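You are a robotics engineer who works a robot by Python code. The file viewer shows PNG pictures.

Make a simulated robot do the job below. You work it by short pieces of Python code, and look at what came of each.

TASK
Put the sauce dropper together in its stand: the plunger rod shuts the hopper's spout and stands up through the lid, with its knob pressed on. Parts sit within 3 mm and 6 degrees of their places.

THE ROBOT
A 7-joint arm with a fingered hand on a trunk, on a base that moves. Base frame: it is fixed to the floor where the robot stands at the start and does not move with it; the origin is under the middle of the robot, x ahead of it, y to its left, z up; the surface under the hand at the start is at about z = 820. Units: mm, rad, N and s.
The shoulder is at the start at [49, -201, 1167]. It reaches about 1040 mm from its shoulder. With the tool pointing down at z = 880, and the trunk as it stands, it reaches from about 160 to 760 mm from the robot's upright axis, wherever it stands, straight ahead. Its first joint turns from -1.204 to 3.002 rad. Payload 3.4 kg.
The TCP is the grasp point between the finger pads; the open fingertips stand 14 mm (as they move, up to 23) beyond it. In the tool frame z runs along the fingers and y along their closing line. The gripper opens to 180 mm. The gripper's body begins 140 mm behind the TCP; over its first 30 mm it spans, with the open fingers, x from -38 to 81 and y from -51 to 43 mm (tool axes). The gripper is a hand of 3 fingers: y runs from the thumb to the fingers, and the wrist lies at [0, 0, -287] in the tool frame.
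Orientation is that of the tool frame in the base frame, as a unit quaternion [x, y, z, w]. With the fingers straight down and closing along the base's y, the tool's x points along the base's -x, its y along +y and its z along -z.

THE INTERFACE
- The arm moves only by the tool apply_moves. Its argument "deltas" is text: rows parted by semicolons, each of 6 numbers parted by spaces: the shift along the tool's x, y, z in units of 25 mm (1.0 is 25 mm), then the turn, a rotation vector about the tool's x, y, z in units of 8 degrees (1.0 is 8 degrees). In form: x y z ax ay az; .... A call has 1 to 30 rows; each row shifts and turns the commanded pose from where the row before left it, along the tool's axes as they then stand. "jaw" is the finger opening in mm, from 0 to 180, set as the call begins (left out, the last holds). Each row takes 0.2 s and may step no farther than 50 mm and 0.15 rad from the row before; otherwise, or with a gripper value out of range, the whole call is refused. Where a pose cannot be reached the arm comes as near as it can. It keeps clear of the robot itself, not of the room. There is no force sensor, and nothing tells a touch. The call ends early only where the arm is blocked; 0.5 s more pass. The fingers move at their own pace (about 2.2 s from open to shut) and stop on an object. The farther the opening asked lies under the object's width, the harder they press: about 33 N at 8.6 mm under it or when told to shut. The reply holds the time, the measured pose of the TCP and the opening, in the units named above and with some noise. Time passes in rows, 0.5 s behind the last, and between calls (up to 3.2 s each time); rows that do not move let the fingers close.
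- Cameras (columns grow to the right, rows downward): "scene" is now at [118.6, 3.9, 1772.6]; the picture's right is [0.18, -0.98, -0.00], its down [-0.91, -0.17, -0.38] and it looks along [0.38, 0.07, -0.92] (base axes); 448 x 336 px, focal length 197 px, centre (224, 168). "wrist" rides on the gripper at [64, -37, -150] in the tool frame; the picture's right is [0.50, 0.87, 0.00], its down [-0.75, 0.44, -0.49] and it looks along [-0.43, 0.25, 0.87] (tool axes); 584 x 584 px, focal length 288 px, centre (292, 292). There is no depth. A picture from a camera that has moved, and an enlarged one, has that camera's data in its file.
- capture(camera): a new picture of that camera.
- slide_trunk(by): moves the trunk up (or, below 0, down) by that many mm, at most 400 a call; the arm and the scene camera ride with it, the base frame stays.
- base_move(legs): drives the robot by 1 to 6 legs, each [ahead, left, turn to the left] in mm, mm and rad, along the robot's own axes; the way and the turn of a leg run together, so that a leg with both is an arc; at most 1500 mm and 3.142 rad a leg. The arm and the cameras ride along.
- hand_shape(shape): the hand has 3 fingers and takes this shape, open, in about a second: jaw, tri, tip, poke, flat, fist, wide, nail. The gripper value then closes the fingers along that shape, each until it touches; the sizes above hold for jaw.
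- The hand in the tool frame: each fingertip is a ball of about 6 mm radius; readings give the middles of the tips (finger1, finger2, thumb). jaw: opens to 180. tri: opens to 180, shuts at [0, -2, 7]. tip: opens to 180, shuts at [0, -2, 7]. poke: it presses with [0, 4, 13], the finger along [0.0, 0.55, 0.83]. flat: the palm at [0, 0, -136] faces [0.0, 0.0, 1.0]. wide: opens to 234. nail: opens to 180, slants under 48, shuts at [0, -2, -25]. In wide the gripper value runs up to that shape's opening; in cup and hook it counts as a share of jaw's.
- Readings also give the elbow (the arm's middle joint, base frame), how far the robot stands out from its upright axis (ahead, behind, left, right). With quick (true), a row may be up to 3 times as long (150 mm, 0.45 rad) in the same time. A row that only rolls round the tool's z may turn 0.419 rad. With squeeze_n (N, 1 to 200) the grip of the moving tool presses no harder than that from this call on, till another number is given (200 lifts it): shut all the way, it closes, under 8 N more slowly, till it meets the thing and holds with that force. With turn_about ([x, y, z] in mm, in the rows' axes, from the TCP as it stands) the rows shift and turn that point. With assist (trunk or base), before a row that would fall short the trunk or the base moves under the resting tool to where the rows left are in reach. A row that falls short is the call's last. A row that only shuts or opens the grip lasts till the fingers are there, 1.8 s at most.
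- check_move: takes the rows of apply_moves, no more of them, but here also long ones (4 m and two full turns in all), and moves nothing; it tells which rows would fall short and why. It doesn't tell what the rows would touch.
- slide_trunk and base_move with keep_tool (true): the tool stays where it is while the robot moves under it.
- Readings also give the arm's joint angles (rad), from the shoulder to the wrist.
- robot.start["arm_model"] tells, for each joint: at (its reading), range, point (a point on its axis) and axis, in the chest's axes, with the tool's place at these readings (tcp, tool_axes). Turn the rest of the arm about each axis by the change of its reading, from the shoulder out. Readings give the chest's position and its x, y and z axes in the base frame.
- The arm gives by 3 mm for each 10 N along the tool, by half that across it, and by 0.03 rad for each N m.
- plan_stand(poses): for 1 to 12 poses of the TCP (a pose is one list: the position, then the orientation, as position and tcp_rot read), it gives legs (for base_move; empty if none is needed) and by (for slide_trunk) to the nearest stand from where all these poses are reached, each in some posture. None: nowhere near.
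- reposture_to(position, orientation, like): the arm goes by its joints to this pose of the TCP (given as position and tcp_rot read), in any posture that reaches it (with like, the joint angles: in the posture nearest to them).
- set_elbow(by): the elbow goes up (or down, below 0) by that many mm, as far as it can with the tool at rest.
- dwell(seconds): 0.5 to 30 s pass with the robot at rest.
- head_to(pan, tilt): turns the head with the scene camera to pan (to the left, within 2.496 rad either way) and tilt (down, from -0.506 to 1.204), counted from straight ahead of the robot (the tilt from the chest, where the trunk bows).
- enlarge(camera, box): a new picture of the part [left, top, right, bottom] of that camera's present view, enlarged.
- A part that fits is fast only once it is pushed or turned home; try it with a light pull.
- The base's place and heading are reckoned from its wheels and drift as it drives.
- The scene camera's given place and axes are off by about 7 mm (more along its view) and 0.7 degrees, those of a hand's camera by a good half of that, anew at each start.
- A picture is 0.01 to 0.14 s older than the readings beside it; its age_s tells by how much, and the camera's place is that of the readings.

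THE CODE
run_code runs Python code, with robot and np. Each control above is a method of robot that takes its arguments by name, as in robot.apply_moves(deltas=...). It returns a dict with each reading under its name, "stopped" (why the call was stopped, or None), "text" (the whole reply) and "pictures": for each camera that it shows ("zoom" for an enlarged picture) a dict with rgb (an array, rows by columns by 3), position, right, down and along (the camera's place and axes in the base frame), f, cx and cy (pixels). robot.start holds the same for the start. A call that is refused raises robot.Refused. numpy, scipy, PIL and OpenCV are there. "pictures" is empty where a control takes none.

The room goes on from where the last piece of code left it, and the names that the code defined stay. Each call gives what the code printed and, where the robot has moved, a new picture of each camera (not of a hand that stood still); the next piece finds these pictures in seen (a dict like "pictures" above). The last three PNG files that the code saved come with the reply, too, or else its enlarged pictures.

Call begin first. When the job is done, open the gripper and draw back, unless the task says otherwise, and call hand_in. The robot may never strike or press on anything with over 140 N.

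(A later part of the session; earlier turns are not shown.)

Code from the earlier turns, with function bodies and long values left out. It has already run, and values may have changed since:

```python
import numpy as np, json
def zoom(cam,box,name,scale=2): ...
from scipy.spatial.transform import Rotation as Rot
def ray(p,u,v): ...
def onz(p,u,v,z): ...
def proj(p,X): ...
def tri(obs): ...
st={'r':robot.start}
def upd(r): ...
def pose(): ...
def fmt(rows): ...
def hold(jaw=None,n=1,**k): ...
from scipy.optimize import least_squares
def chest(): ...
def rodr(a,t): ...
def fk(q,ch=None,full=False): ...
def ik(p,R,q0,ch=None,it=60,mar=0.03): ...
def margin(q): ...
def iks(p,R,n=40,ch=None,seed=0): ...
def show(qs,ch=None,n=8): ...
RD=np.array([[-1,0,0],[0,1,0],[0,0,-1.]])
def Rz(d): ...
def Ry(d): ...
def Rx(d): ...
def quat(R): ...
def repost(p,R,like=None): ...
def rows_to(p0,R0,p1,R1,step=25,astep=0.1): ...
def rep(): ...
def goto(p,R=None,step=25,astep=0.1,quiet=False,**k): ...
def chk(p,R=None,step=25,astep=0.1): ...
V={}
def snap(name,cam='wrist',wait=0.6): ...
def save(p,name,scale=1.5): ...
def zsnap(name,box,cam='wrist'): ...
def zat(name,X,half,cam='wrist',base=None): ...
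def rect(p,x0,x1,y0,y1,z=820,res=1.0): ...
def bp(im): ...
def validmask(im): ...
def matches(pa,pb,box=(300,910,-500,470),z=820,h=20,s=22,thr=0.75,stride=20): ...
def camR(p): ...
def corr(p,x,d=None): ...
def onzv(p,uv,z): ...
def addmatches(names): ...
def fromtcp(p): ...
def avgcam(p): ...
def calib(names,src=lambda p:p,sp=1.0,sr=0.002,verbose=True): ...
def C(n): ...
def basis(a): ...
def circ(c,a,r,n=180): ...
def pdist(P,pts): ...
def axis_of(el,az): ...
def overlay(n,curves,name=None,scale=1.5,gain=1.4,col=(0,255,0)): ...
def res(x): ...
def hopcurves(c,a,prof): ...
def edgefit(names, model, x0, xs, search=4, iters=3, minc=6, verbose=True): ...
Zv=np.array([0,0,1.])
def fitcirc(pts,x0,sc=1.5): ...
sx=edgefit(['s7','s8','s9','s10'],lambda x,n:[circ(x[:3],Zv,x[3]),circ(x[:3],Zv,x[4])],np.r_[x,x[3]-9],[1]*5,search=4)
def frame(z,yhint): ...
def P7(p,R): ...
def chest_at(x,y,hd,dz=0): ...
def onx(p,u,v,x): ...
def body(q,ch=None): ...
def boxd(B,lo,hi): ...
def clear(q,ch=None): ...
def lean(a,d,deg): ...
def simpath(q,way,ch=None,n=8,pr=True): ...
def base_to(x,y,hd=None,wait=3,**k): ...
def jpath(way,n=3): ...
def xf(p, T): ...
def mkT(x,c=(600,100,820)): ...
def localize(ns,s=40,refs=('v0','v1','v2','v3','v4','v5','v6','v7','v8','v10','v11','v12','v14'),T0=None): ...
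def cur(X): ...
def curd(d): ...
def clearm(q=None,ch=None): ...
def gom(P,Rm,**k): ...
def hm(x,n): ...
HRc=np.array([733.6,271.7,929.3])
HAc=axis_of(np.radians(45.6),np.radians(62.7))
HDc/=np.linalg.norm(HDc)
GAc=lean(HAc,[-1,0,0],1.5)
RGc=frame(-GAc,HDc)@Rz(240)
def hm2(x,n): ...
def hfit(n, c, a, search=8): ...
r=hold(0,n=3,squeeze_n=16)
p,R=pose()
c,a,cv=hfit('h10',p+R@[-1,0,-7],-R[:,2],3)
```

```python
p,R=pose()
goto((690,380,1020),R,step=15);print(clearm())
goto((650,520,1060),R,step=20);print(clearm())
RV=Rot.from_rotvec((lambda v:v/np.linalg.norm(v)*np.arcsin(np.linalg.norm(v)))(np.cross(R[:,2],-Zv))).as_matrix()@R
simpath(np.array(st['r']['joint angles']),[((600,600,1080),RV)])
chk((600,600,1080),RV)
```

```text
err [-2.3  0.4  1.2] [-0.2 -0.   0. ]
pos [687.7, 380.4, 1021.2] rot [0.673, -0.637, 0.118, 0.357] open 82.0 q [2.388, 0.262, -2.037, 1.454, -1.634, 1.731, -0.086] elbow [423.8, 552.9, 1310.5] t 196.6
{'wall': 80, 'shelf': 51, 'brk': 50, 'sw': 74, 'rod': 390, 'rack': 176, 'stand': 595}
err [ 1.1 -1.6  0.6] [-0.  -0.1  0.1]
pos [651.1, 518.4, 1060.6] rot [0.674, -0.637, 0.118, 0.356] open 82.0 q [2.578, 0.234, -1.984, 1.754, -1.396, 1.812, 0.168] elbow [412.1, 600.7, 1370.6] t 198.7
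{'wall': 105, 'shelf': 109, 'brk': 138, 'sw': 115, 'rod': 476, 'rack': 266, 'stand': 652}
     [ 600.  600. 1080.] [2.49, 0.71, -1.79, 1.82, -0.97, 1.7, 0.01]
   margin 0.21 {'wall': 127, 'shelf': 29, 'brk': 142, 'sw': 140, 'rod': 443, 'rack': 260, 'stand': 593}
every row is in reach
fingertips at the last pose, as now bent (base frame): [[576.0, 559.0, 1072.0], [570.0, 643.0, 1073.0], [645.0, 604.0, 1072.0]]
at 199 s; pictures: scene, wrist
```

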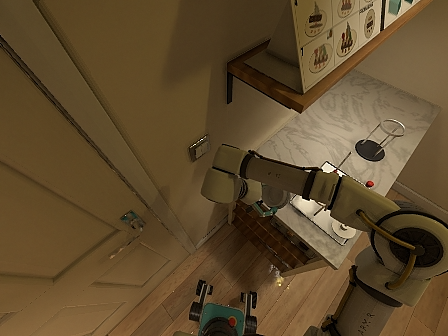

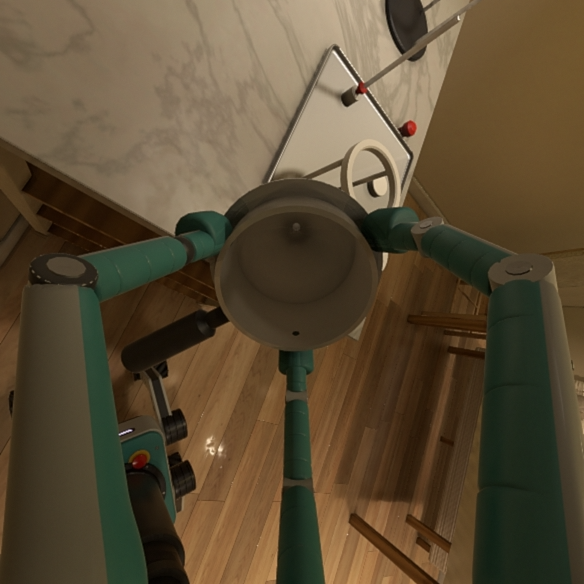

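```python
bx,by,bh=st['r']['robot x, y, heading'];base_to(bx-200,by,wait=2)
p,R=pose()
RV=Rot.from_rotvec((lambda v:v/np.linalg.norm(v)*np.arcsin(np.linalg.norm(v)))(np.cross(R[:,2],-Zv))).as_matrix()@R
goto(p+[-10,20,10],RV,astep=0.06);print(clearm())
r=upd(robot.slide_trunk(by=170));rep();print(r['chest position'],r['chest axes'],r['trunk travel left (down, up)'],clearm())
upd(robot.dwell(seconds=2));c0,C0=chest()
def best(p,ch,R=RD):
    out=[]
    for q0 in ([2.1,0.9,-1.9,1.6,-1.3,1.6,2.2],[1.6,1.2,-1.5,2.0,-1.6,1.6,2.2],[2.4,0.7,-2.2,1.6,-1.0,1.4,2.1]):
        q,ok=ik(np.array(p,float),R@Rz(0),q0,ch)
        if ok: q[6]=0;out.append(margin(q))
    return round(max(out),2) if out else None
PTS=[(456,-181,1030),(456,-181,1200),(533,113,980),(533,113,1200),(370,333,845),(370,333,1130),(374,47,845),(374,47,1130)]
for b in [(0,150,0),(0,250,0),(-60,250,0),(-60,150,15),(-30,100,20),(0,345,0)]:
    print(b,[best(p,chest_at(*b)) for p in PTS])
```

```text
base [252.3, 1029.5, -1.022]
pos [450.0, 519.6, 1061.6] rot [0.674, -0.637, 0.117, 0.355] open 82.0 q [2.578, 0.236, -1.983, 1.752, -1.393, 1.812, 0.166] elbow [207.0, 598.0, 1372.3] t 203.1
err [ 1.  -0.4  1.2] [-0.1 -0.2  0. ]
pos [441.0, 539.2, 1072.8] rot [0.727, -0.687, 0.002, -0.001] open 81.7 q [2.419, 0.623, -1.819, 1.614, -1.038, 1.703, -0.12] elbow [89.8, 533.2, 1298.2] t 206.3
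{'wall': 396, 'shelf': 181, 'brk': 356, 'sw': 387, 'rod': 389, 'rack': 234, 'stand': 591}
pos [440.4, 540.5, 1241.4] rot [0.727, -0.687, 0.002, -0.002] open 81.3 q [1.948, 0.562, -1.419, 1.442, -1.307, 1.937, -0.129] elbow [111.4, 533.8, 1394.9] t 209.2
[257.2, 1016.8, 1271.2] [[0.5216, -0.8528, -0.0264], [0.8531, 0.5217, 0.0036], [0.0107, -0.0244, 0.9996]] [-378.0, 165.0] {'wall': 395, 'shelf': 155, 'brk': 355, 'sw': 425, 'rod': 495, 'rack': 395, 'stand': 648}
(0, 150, 0) [np.float64(0.47), np.float64(0.22), np.float64(0.62), np.float64(0.39), np.float64(0.08), np.float64(0.38), np.float64(0.46), np.float64(0.45)]
(0, 250, 0) [np.float64(0.41), np.float64(0.19), np.float64(0.59), np.float64(0.34), np.float64(0.13), np.float64(0.66), np.float64(0.42), np.float64(0.38)]
(-60, 250, 0) [np.float64(0.46), np.float64(0.2), np.float64(0.6), np.float64(0.33), np.float64(0.55), np.float64(0.54), np.float64(0.6), np.float64(0.39)]
(-60, 150, 15) [np.float64(0.35), np.float64(0.13), np.float64(0.57), np.float64(0.3), np.float64(0.15), np.float64(0.55), np.float64(0.47), np.float64(0.38)]
(-30, 100, 20) [np.float64(0.32), None, np.float64(0.56), np.float64(0.31), np.float64(0.04), np.float64(0.39), np.float64(0.38), np.float64(0.38)]
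(0, 345, 0) [np.float64(0.38), np.float64(0.15), np.float64(0.57), np.float64(0.28), np.float64(0.37), np.float64(0.54), np.float64(0.46), np.float64(0.25)]
at 211 s; pictures: scene, wrist
```

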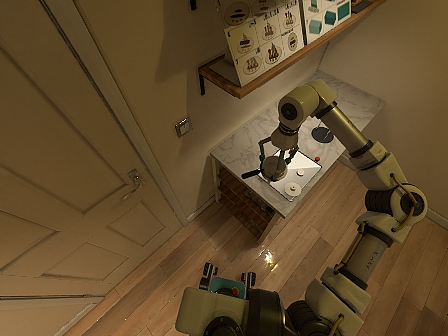

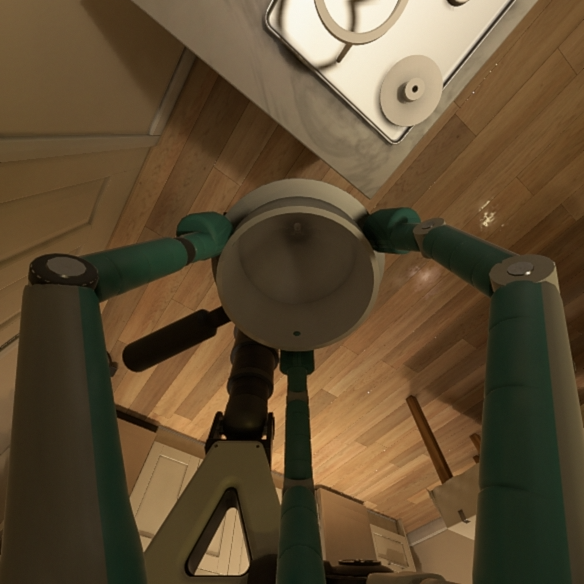

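```python
b=cur([-50,1030,0]);base_to(b[0],b[1],wait=1)
base_to(*st['r']['robot x, y, heading'][:2],-1.3,wait=1)
upd(robot.head_to(pan=-0.3,tilt=1.1));print(clearm())
```

```text
base [-36.8, 1045.1, -1.027]
pos [161.0, 562.2, 1241.9] rot [0.728, -0.686, -0.001, 0.006] open 81.7 q [1.95, 0.555, -1.419, 1.44, -1.306, 1.939, -0.126] elbow [-180.8, 549.3, 1395.1] t 215.1
base [-35.7, 1041.3, -0.033]
pos [472.2, 927.1, 1240.1] rot [0.966, -0.259, 0.0, 0.0] open 81.4 q [1.95, 0.548, -1.421, 1.435, -1.306, 1.939, -0.122] elbow [299.1, 654.3, 1397.2] t 220.0
{'wall': 344, 'shelf': 320, 'brk': 490, 'sw': 465, 'rod': 583, 'rack': 396, 'stand': 748}
at 221 s; pictures: scene, wrist
```

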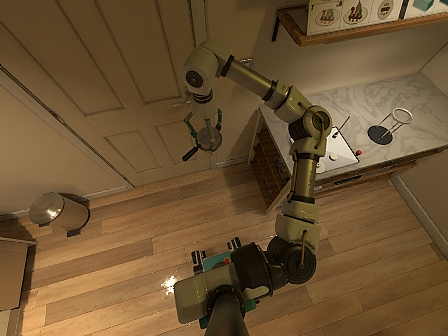

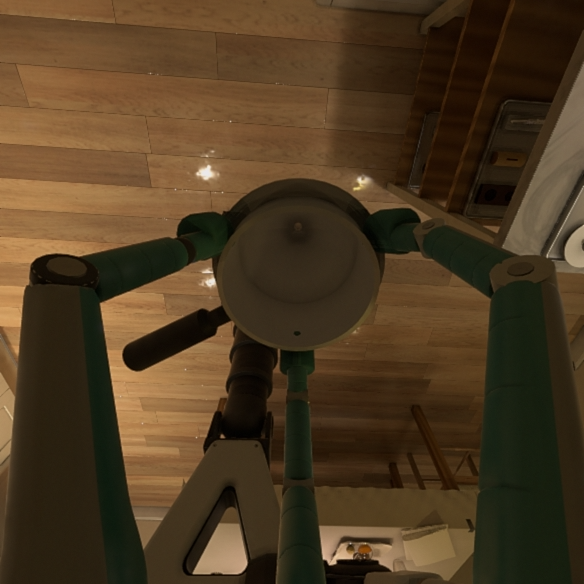

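```python
b=cur([-45,235,0]);base_to(b[0],b[1],wait=5)
upd(robot.head_to(pan=-0.3,tilt=1.05))
snap('w7',wait=2);TM=localize(['w7'],s=45);print(clearm())
print(TM@np.r_[st['r']['robot x, y, heading'][:2],0,1])
```

```text
base [-57.5, 223.8, -0.037]
pos [452.9, 110.8, 1240.3] rot [0.966, -0.26, -0.001, 0.0] open 81.3 q [1.948, 0.559, -1.419, 1.44, -1.306, 1.939, -0.129] elbow [272.1, -165.7, 1393.3] t 231.7
n 339 inl 295 med 0.18 shift at [605. -11. 820.] [39.2 29.   0.6] rot [0.04, -0.01, 2.66]
{'wall': 325, 'shelf': 85, 'brk': 369, 'sw': 540, 'rod': 333, 'rack': 392, 'stand': 180}
[-28.3 222.4   0.6   1. ]
at 235 s; pictures: scene, wrist
```

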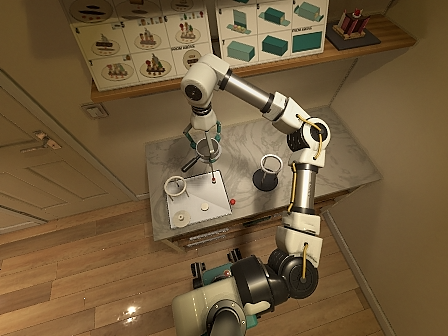

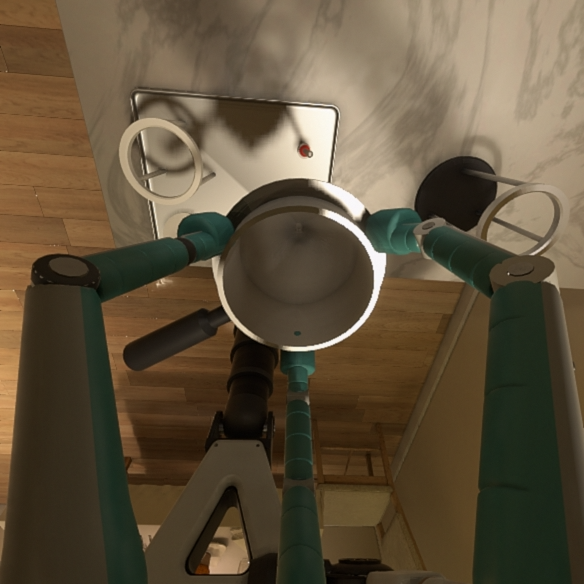

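```python
SCc=cur(sx[:3]);print(SCc)
goto((SCc[0]+10,0,1200),Rz(75)@RD,astep=0.12,quiet=True)
goto((SCc[0]+20,SCc[1]+90,1195),Rz(0)@RD,astep=0.12)
snap('w8',wait=1.5);p,R=pose();zat('h11',p,150);save(zat('s11',SCc,110),'b.png')
save(V['h11'],'a.png')
```

```text
[ 408.  -201.4 1010.2]
err [-1.7  2.3 -0.1] [ 0.3 -0.3  0. ]
pos [426.3, -109.1, 1194.9] rot [0.0, 1.0, 0.003, 0.003] open 81.3 q [2.232, 1.033, -1.895, 1.581, -1.253, 1.791, 2.065] elbow [138.3, -301.0, 1395.6] t 241.5
at 243 s; pictures: scene, wrist, b.png, a.png
```

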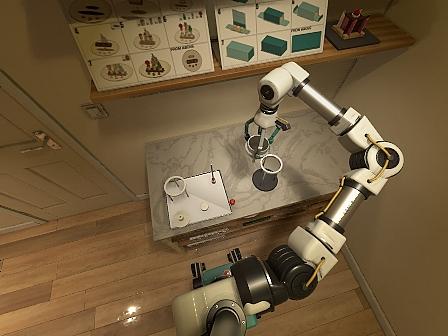

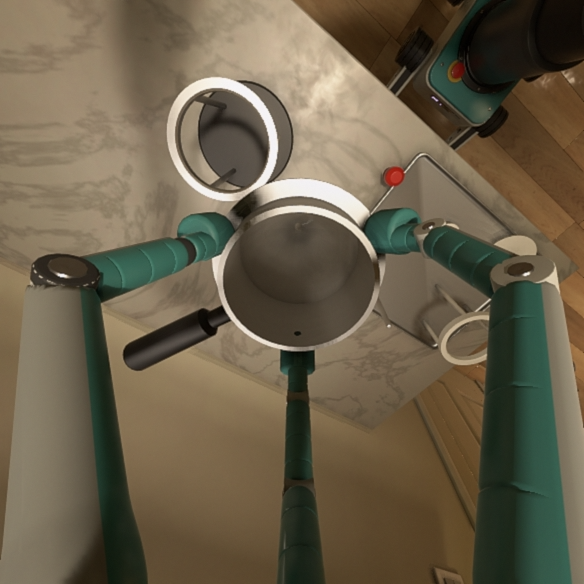

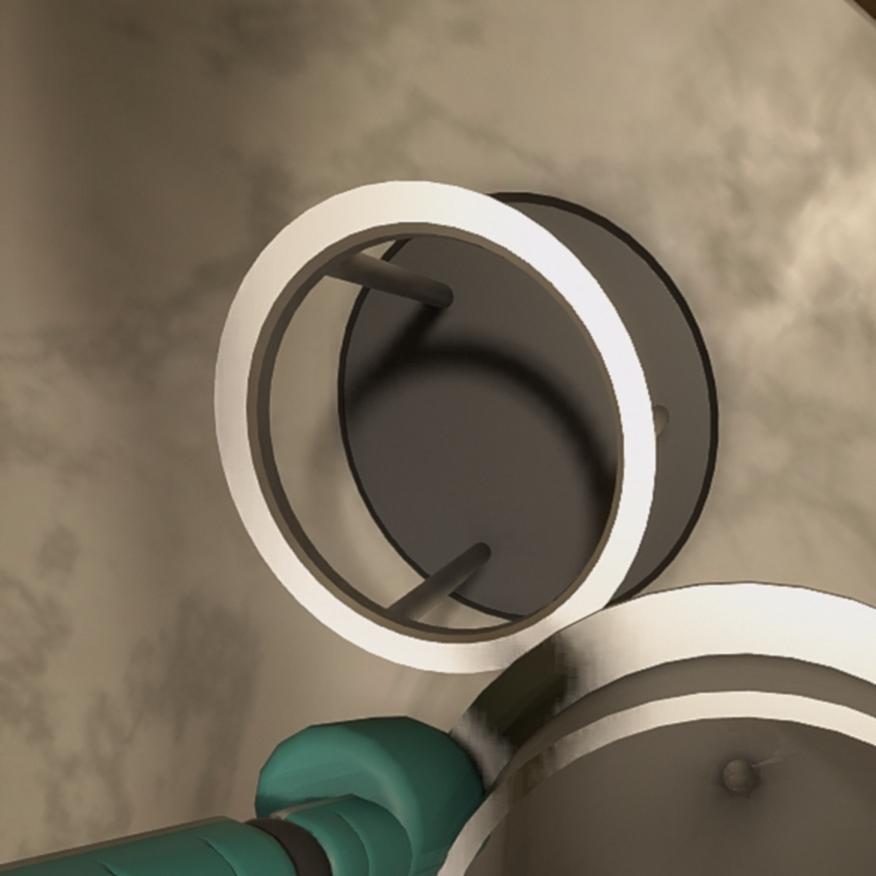

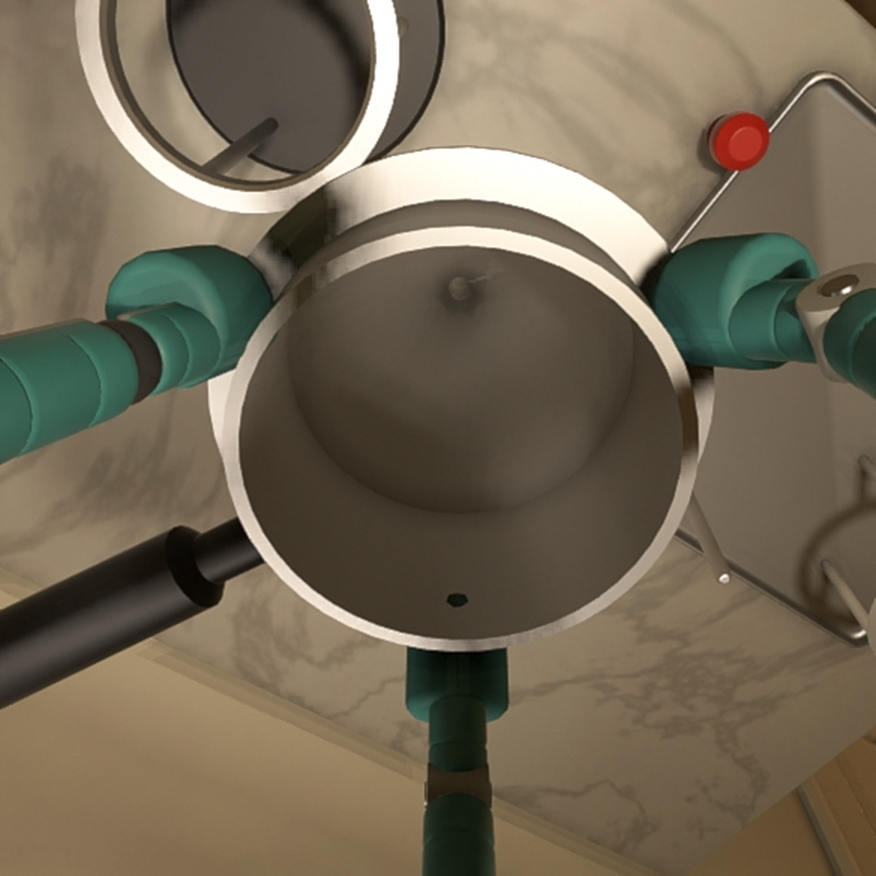

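```python
def ringfit(n,c,search=10,freez=False):
    x=edgefit([n],lambda x,n:[circ([x[0],x[1],x[2] if freez else c[2]],Zv,55.94),circ([x[0],x[1],x[2] if freez else c[2]],Zv,47.98)],c if freez else c[:2],[1]*(3 if freez else 2),search=search,iters=5);return x
x=ringfit('s11',SCc,6);x3=ringfit('s11',np.r_[x,SCc[2]],3,True)
n='h11';p=V[n];R=p['tR'];a=-R[:,2];e,f=basis(a)
ax=lambda x:(a+e*x[3]+f*x[4])/np.linalg.norm(a+e*x[3]+f*x[4])
outer=np.array([(465,227),(222,430),(700,420),(460,652)])/1.5;inner=np.array([(465,246),(239,430),(682,420),(460,640)])/1.5
def res(x): return np.r_[pdist(proj(C(n),circ(x[:3],ax(x),44.6)),outer),pdist(proj(C(n),circ(x[:3],ax(x),41.6)),inner),proj(C(n),x[:3]-114*ax(x))-np.array([459,288])/1.5]
s=least_squares(res,np.r_[p['tp']+7*a,0,0],x_scale=[1,1,1,.02,.02]);print(s.fun)
m=lambda x,n:[circ(x[:3],ax(x),44.6),circ(x[:3],ax(x),41.6)]
xx=edgefit([n],m,s.x,[1,1,1,.02,.02],search=2.5,minc=10)
for y in (s.x,xx): print('rim',R.T@(y[:3]-p['tp']),'tilt',np.degrees((R.T@ax(y))[:2]),proj(C(n),y[:3]-114*ax(y))*1.5)
y=xx
overlay(n,m(y,n)+[circ(y[:3]-25*ax(y),ax(y),53.6),circ(y[:3]-25*ax(y),ax(y),44.6),circ(y[:3]-114*ax(y),ax(y),3,24)],'a.png',gain=1)
```

```text
[408.91, -200.08] med px 0.24 351
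[408.93, -200.14, 1009.93] med px 0.25 352
[ 0.3 -0.1  0.   0.7  0.1 -0.4 -0.5 -0.1  0.   0.3]
[426.14, -106.81, 1202.12, -0.01, 0.03] med px 0.25 351
rim [ 0.5  2.3 -8. ] tilt [-0.9 -1.1] [459.  288.5]
rim [ 0.2  2.3 -7.2] tilt [-0.4 -1.6] [460.3 292.7]
at 243 s; pictures: a.png
```

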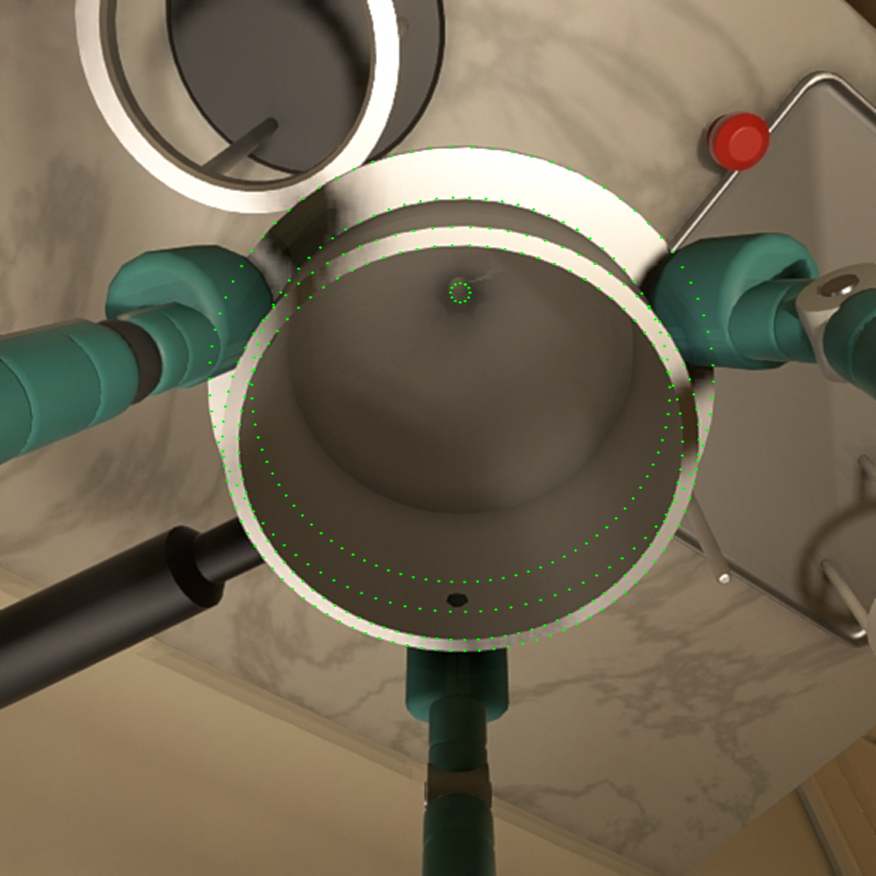

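```python
def align(a,b):
    v=np.cross(a,b);s=np.linalg.norm(v)
    return np.eye(3) if s<1e-9 else rodr(v/s,np.arctan2(s,a@b))
hin_c=np.array([0.3,2.3,-7.5]);hin_a=np.array([np.radians(-0.6),np.radians(-1.4),-1]);hin_a/=np.linalg.norm(hin_a)
RH=align(RD@hin_a,Zv)@RD
SC2=np.array([408.9,-200.1,1010.0])
def hop_to(z,**k): return goto(np.r_[SC2[:2],z]-RH@hin_c,RH,**k)
hop_to(1195,step=15);hop_to(1130,step=12);hop_to(1078,step=8)
snap('w9',wait=1);p,R=pose();zat('h12',p,150)
c=p+R@hin_c;print(c)
overlay('h12',[circ(SC2,Zv,55.94),circ(SC2,Zv,48),circ(c,R@hin_a,44.6)],'a.png',gain=1)
save(zat('sc4',SC2,40,'scene'),'b.png',2)
```

```text
err [-2.2 -0.9  0.6] [0.  0.3 0.1]
pos [407.1, -203.5, 1188.2] rot [-0.001, 1.0, -0.012, 0.003] open 81.3 q [2.274, 1.18, -1.922, 1.539, -1.36, 1.861, 1.873] elbow [90.7, -326.9, 1374.2] t 245.0
err [1.7 0.1 0.3] [-0.1 -0.1 -0.6]
pos [411.0, -202.5, 1122.9] rot [0.005, 1.0, -0.013, 0.006] open 81.3 q [2.229, 1.223, -1.998, 1.616, -1.391, 1.733, 1.902] elbow [87.5, -335.5, 1352.8] t 246.9
err [-0.5 -1.8  0.6] [0.  0.  0.1]
pos [408.8, -204.4, 1071.2] rot [-0.001, 1.0, -0.012, 0.005] open 81.3 q [2.145, 1.258, -2.012, 1.665, -1.433, 1.639, 1.908] elbow [78.7, -337.9, 1329.9] t 248.9
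[ 408.4 -201.9 1078.6]
at 250 s; pictures: scene, wrist, a.png, b.png
```

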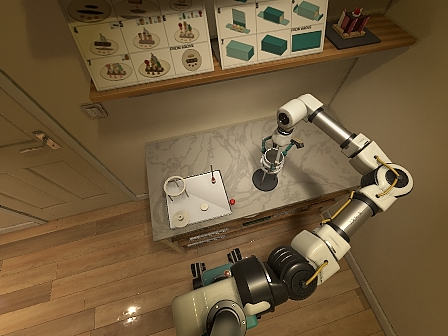

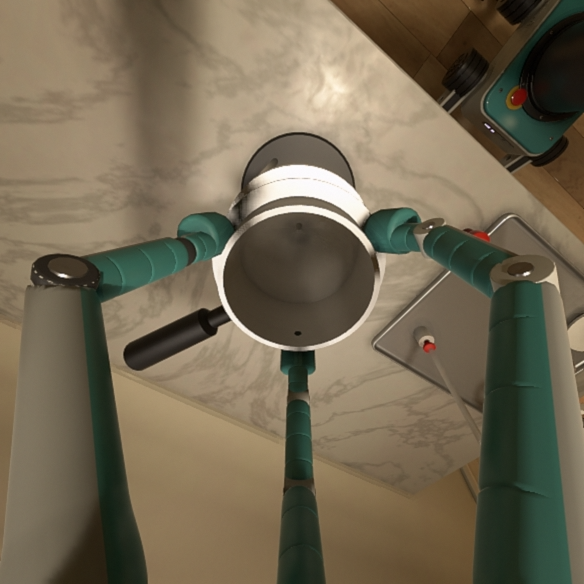

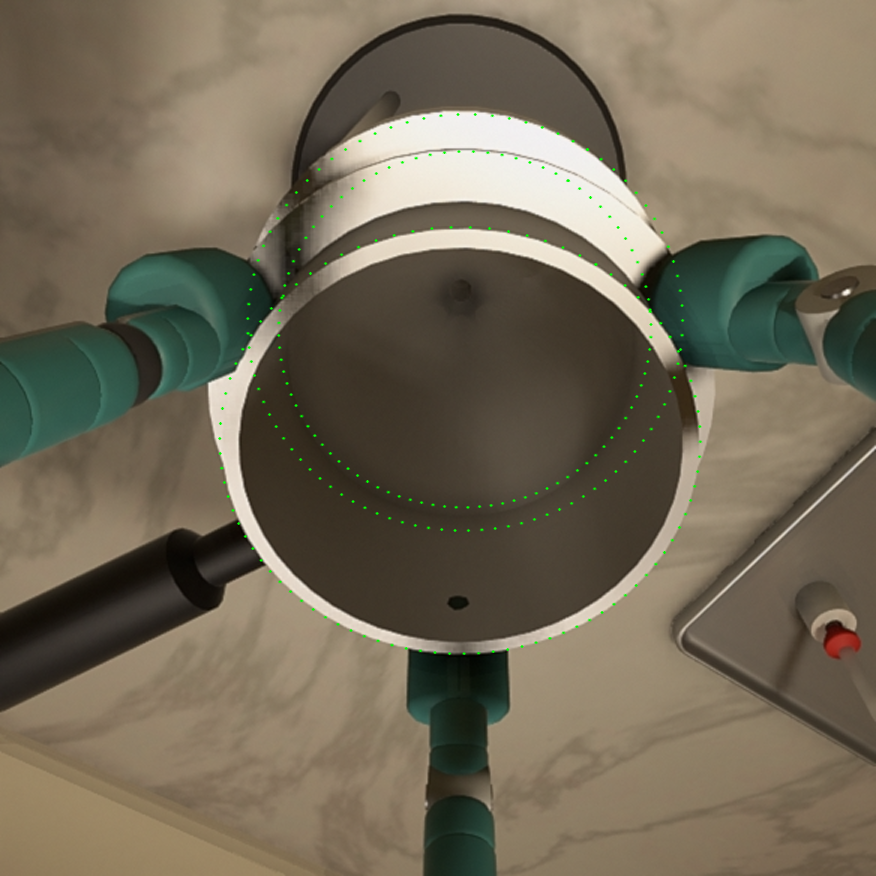

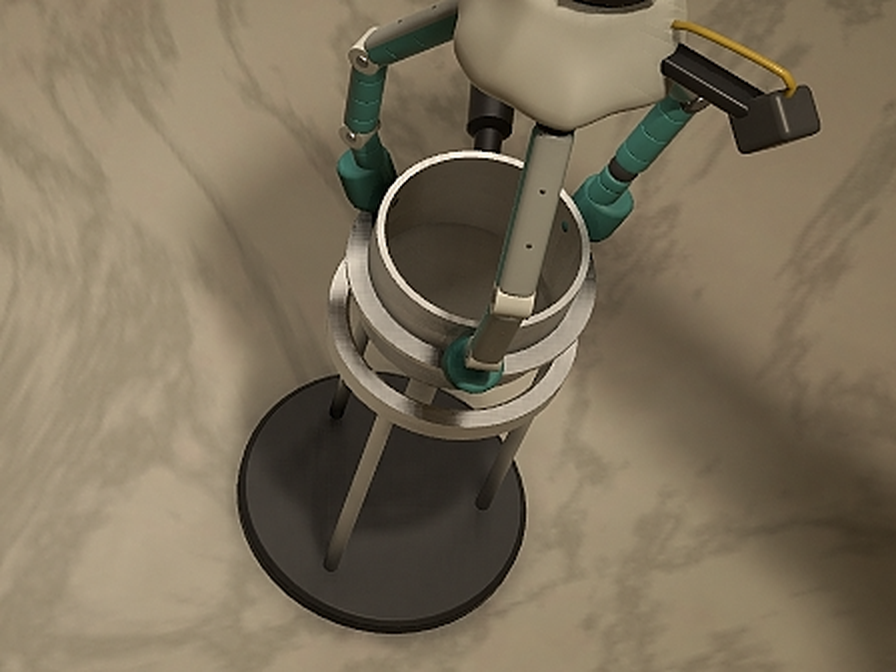

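```python
def rel(d,step=5,rot=None,quiet=False,**k):
    p,R=pose();d=np.array(d,float);R1=R if rot is None else rot@R
    rows=rows_to(p,R,p+d,R1,step,0.04)
    for i in range(0,len(rows),30):
        r=upd(robot.apply_moves(deltas=fmt(rows[i:i+30]),**k))
        if r['stopped']: break
    if not quiet: print('moved',pose()[0]-p,'now',pose()[0],'open',r['opening'],r['fingertips'])
    return r
rel([-0.3,1.0,-8],3);rel([0,0,-15],3);rel([0,0,-12],3)
snap('w10',wait=0.6);p,R=pose();zat('h13',p,150)
c=p+R@hin_c;print(c)
overlay('h13',[circ(SC2,Zv,55.94),circ(c,R@hin_a,44.6)],'a.png',gain=1)
save(zat('sc5',SC2,38,'scene'),'b.png',2)
```

```text
moved [ 0.9  1.4 -9.3] now [ 409.7 -203.  1061.9] open 81.3 [[40.7, 25.7, 6.4], [-42.0, 26.6, 6.7], [-0.7, -44.4, 7.2]]
moved [ -0.2  -0.1 -13.8] now [ 409.5 -203.1 1048.1] open 81.4 [[40.7, 25.7, 6.4], [-41.5, 25.8, 7.7], [-0.7, -44.4, 7.2]]
moved [ -1.1   0.1 -12.5] now [ 408.4 -203.  1035.6] open 81.4 [[40.7, 25.7, 6.4], [-41.5, 25.8, 7.7], [-0.7, -44.4, 7.2]]
[ 407.9 -200.5 1043.1]
at 255 s; pictures: scene, wrist, a.png, b.png
```

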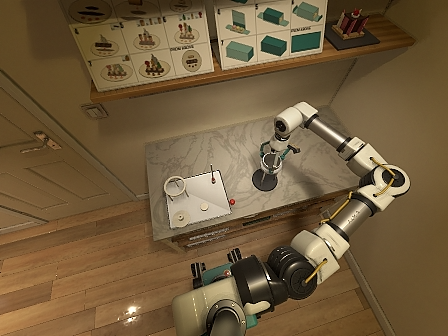

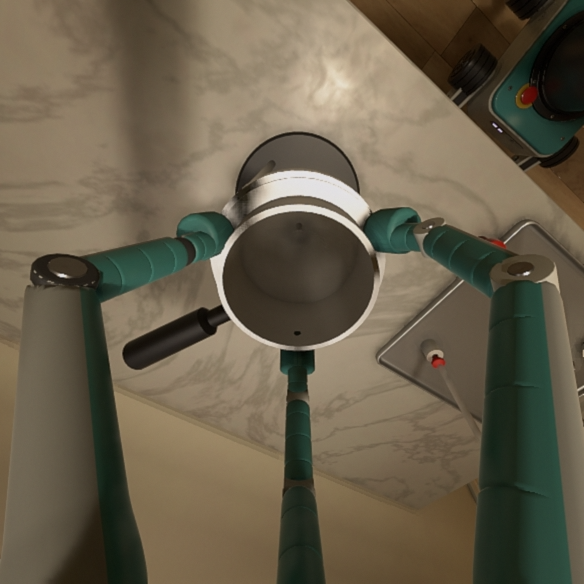

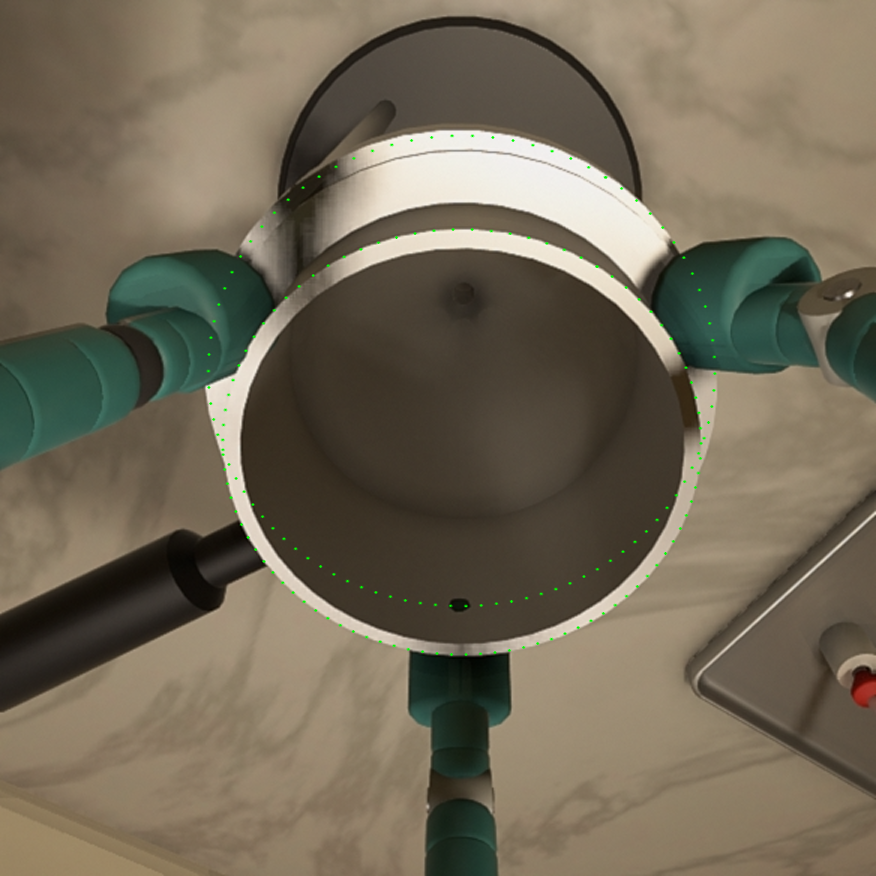

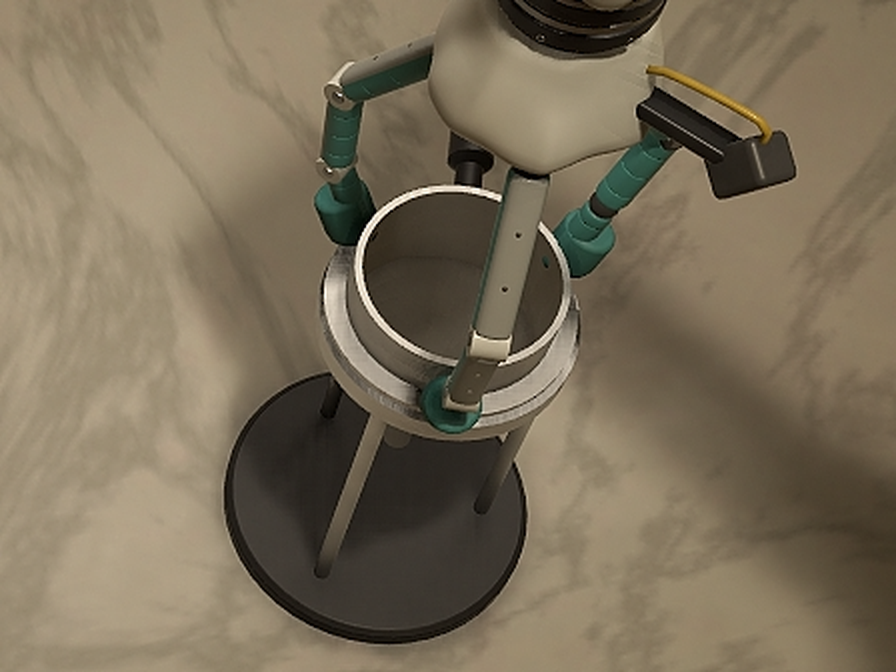

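```python
rel([-0.5,-0.4,-5],1.5)
r=hold(90,n=2);r=hold(125,n=2)
rel([0,0,60],15)
snap('w11',wait=0.6);zat('h14',SC2+[0,0,28],130)
c,a,cv=hfit('h14',SC2+[-0.7,-0.4,28],Zv,3);print(c,np.degrees(a[:2]))
overlay('h14',cv+[circ(SC2,Zv,55.94)],'a.png',gain=1)
save(zat('sc6',SC2,38,'scene'),'b.png',2)
```

```text
moved [ 1.4  0.  -4.3] now [ 409.7 -203.  1031.4] open 81.4 [[40.7, 25.7, 6.4], [-41.5, 25.8, 7.7], [-0.7, -44.4, 7.2]]
moved [-2.1 -2.1 57.3] now [ 408.5 -204.3 1088.4] open 121.8 [[59.8, 34.1, 6.9], [-58.9, 34.7, 6.9], [-0.4, -68.8, 6.5]]
in tool: rim [-0.4  4.6 50.4] tilt deg [-1.2 -1.2]
[ 409.7 -201.  1038. ] [0.6 0.2]
at 260 s; pictures: scene, wrist, a.png, b.png
```

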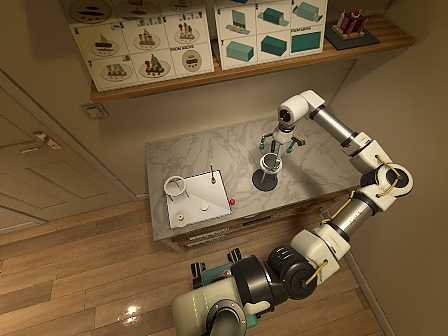

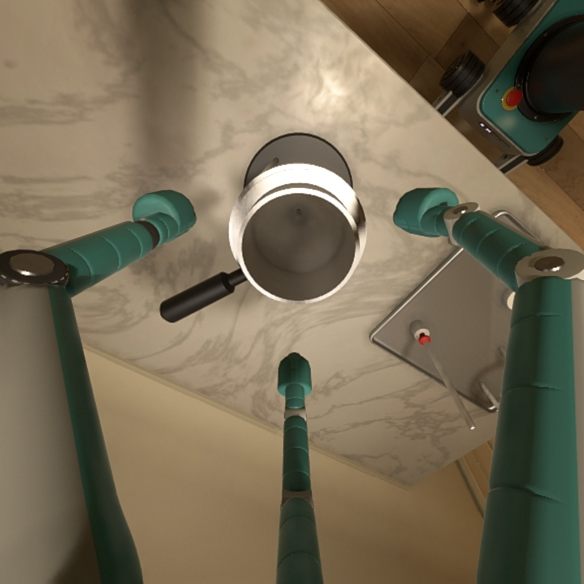

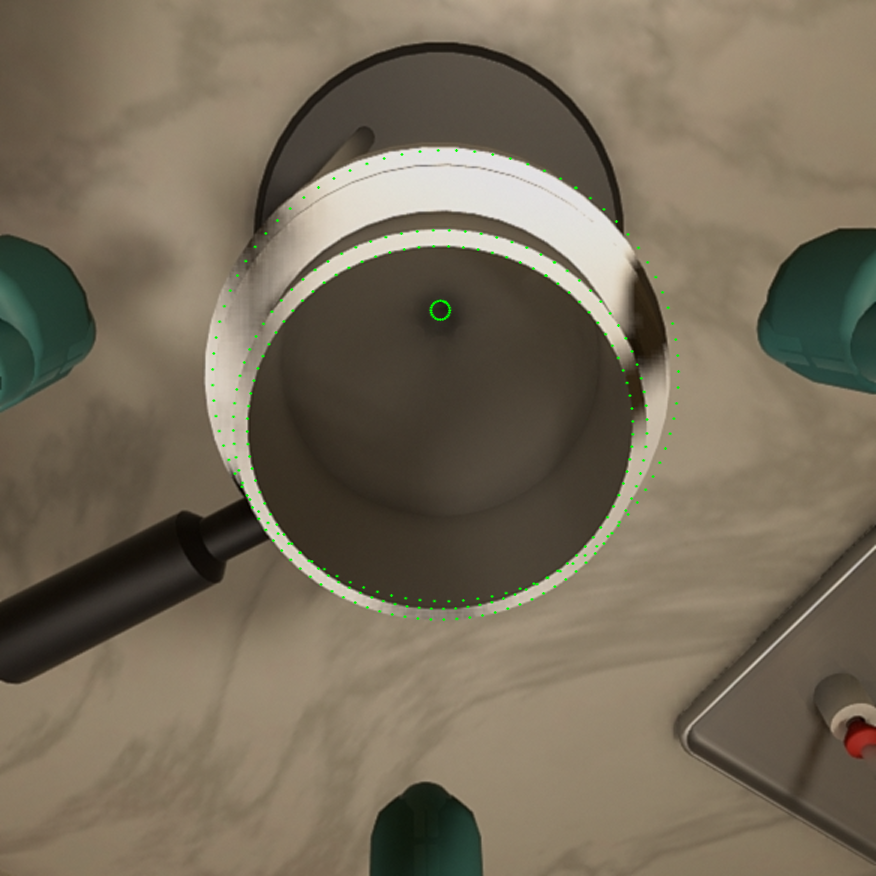

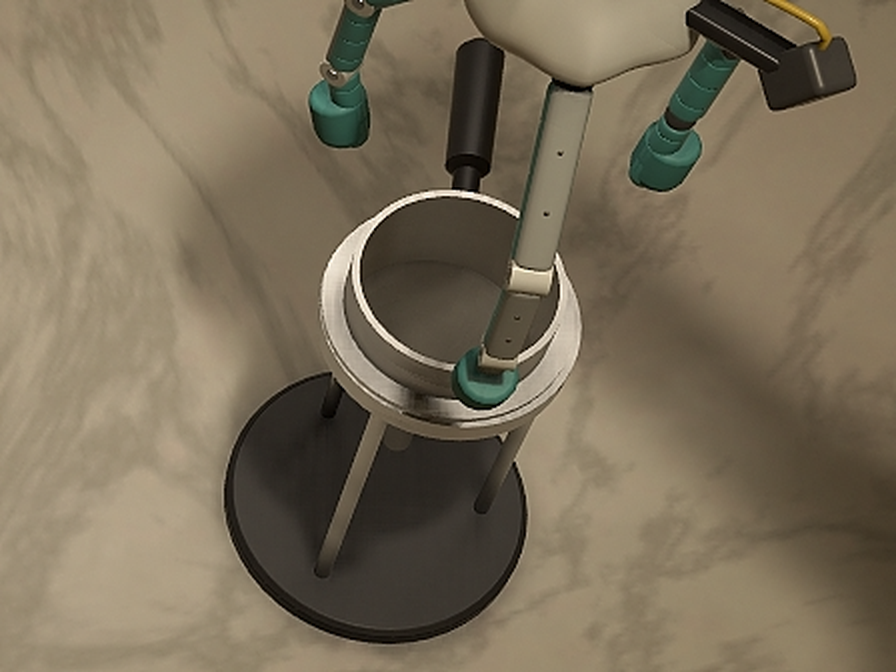

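```python
HP=[c.copy()]
goto((400,-150,1110),Rz(60)@RD,quiet=True)
snap('w12',wait=1);zat('h15',SC2+[0,0,28],130);c,a,cv=hfit('h15',HP[0],Zv,4);print(c,np.degrees(a[:2]));HP.append(c)
TM=localize(['w11','w12'],s=10)
RT=cur([534.6,114.4,1018.6]);RB=cur([531.1,111.9,868.2]);print(RT,RB)
hold(80)
goto((RT[0],RT[1],1100),Rz(90)@RD,quiet=True)
goto((RT[0],RT[1],1050),Rz(90)@RD)
snap('w13',wait=1);save(zat('r1',RT,60),'a.png')
goto((RT[0],RT[1],1050),Rz(0)@RD)
snap('w14',wait=1);save(zat('r2',RT,60),'b.png')
```

```text
in tool: rim [ 40.8 -34.2  72.8] tilt deg [-0.4  0.2]
[ 409.9 -200.3 1038.8] [0.3 0.8]
n 1188 inl 1123 med 0.24 shift at [698. 107. 820.] [32.3 33.2  0.4] rot [-0.04, -0.07, 2.65]
[ 501.5   90.1 1018.4] [497.7  87.9 868. ]
err [ 0.7 -0.2  0.8] [ 0.1 -0.1 -0.1]
pos [502.2, 89.9, 1050.8] rot [-0.707, 0.708, 0.0, 0.001] open 79.2 q [1.915, 0.604, -1.887, 1.492, -1.302, 1.466, 0.798] elbow [272.5, -181.7, 1367.1] t 270.0
err [ 0.4 -1.2 -0.1] [-0.2  0.1 -0.2]
pos [501.9, 88.9, 1049.9] rot [0.002, 1.0, -0.002, -0.001] open 79.2 q [2.007, 0.578, -2.03, 1.489, -1.21, 1.393, 2.335] elbow [271.9, -175.6, 1392.2] t 274.8
at 276 s; pictures: scene, wrist, a.png, b.png
```

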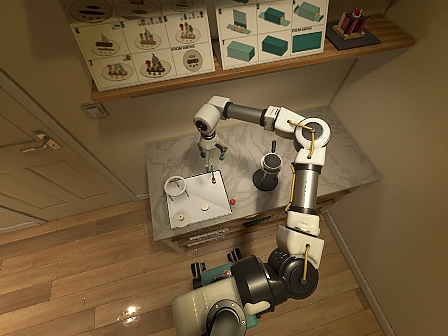

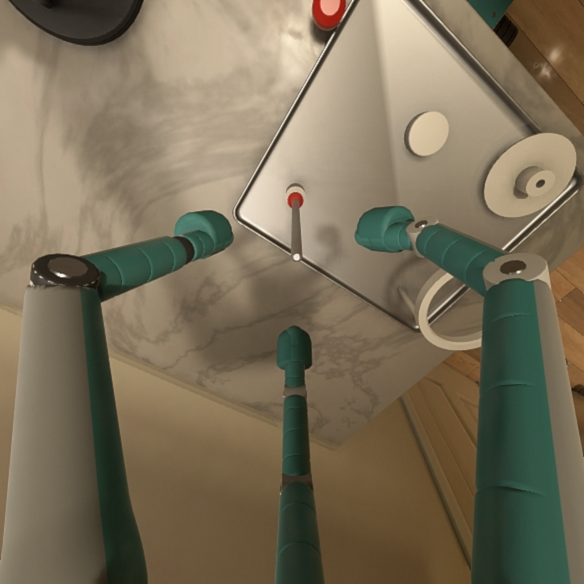

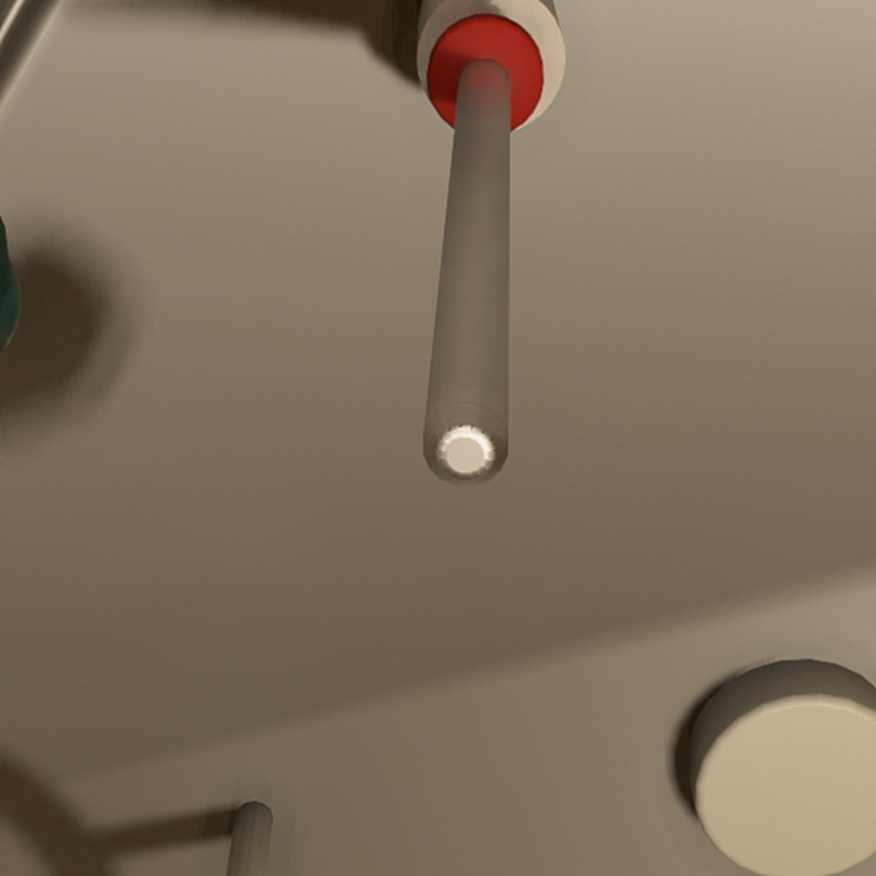

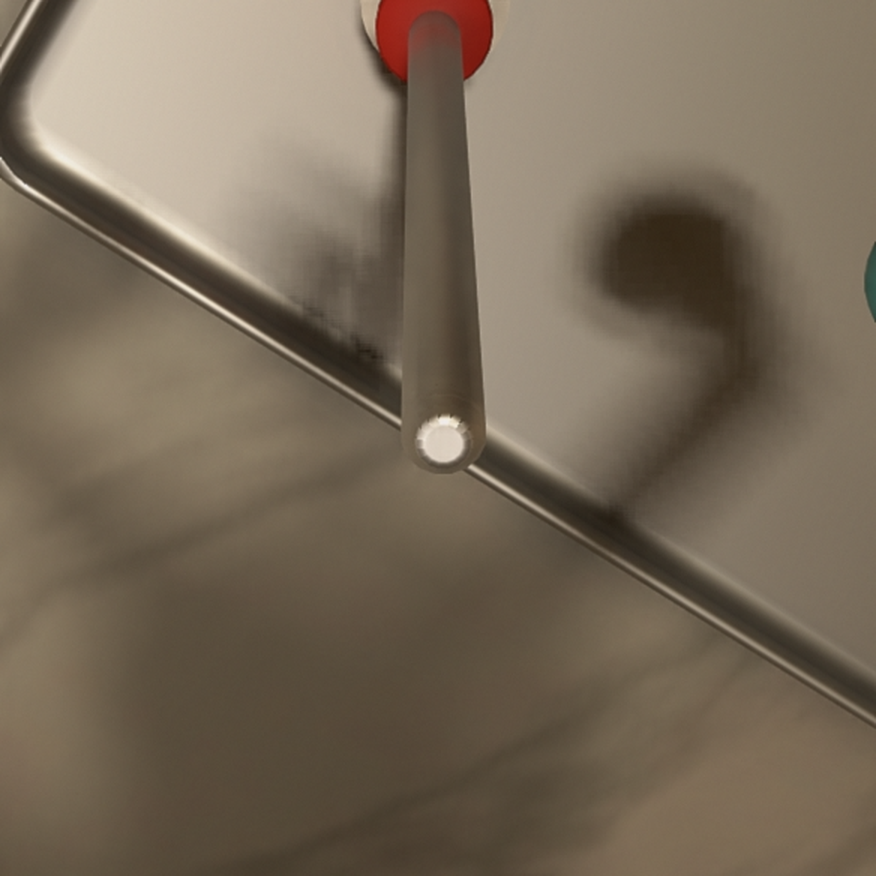

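```python
RT,e=tri([(C('r1'),465/1.5,455/1.5),(C('r2'),442/1.5,443/1.5)]);print(RT,e)
RB2,e=tri([(C('r1'),485/1.5,84/1.5),(C('r2'),435/1.5,36/1.5)]);print(RB2,e)
RA=(RT-RB2)/np.linalg.norm(RT-RB2);print(np.degrees(RA[:2]))
RR=align(Zv,RA)@RD
hold(45)
goto(RT-22*RA,RR,step=10)
snap('w15',wait=0.6);p,R=pose();save(zat('r3',p,100),'a.png')
def toolpt(n,u,v,z,sc=1.5):
    # pixel -> point on the tool plane z
    p=V[n];o,d=ray(C(n),u/sc,v/sc);o=p['tR'].T@(o-p['tp']);d=p['tR'].T@d;return o+d*(z-o[2])/d[2]
```

```text
[ 500.7   89.2 1018.5] [array([-0.2,  0.2]), array([-0.2, -0.2])]
[495.6  88.3 868.2] [array([-0.6,  0.7]), array([-0.6, -0.6])]
[1.9 0.3]
err [ 0.9 -0.6  0.1] [-0.2 -0.2 -0.1]
pos [500.9, 88.4, 996.7] rot [0.001, 1.0, -0.005, -0.015] open 45.4 q [1.925, 0.56, -2.053, 1.477, -1.244, 1.34, 2.34] elbow [281.7, -172.9, 1367.7] t 278.7
at 279 s; pictures: scene, wrist, a.png
```

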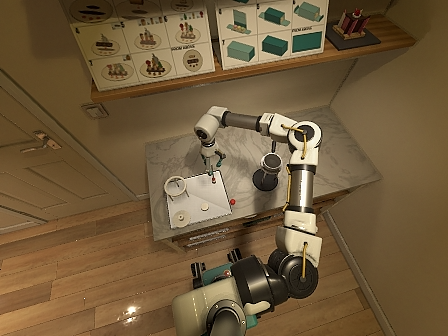

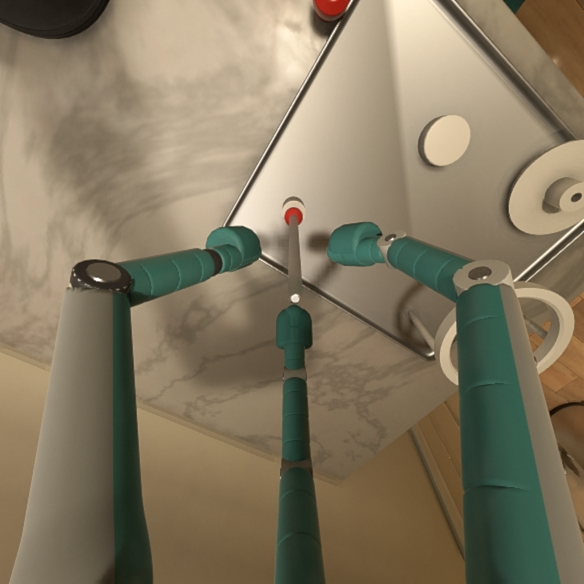

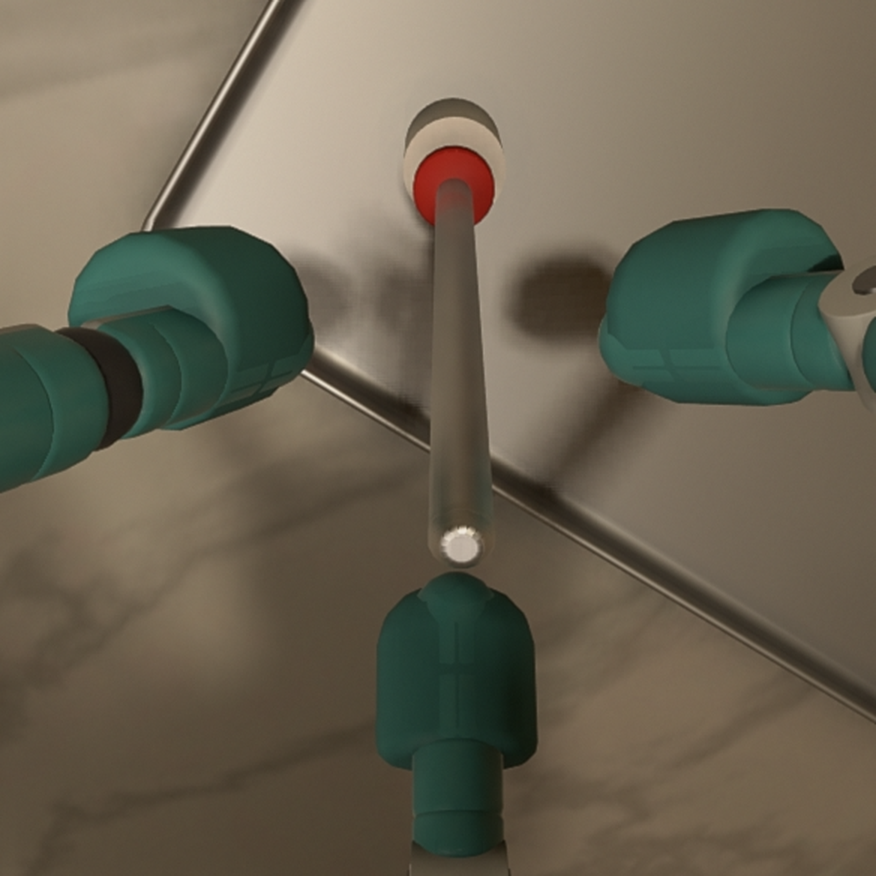

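```python
print(toolpt('r3',461,546,-22))
r=hold(20,n=2,squeeze_n=7);r=hold(0,n=12,squeeze_n=7);print(r['opening'],r['fingertips'])
snap('w16',wait=0.5);p,R=pose();save(zat('r4',p,100),'a.png')
rel(RA*15,3)
snap('w17',wait=0.5);p,R=pose();save(zat('r5',p,100),'b.png')
```

```text
[  0.1   0.8 -22. ]
3.1 [[8.4, 4.7, 6.6], [-6.9, 3.6, 6.8], [-0.6, -6.1, 6.3]]
moved [ 1.4 -1.1 15.5] now [ 502.4   87.4 1011.8] open 3.8 [[8.4, 4.7, 6.6], [-6.6, 5.3, 6.5], [-0.6, -6.1, 6.3]]
at 287 s; pictures: scene, wrist, a.png, b.png
```

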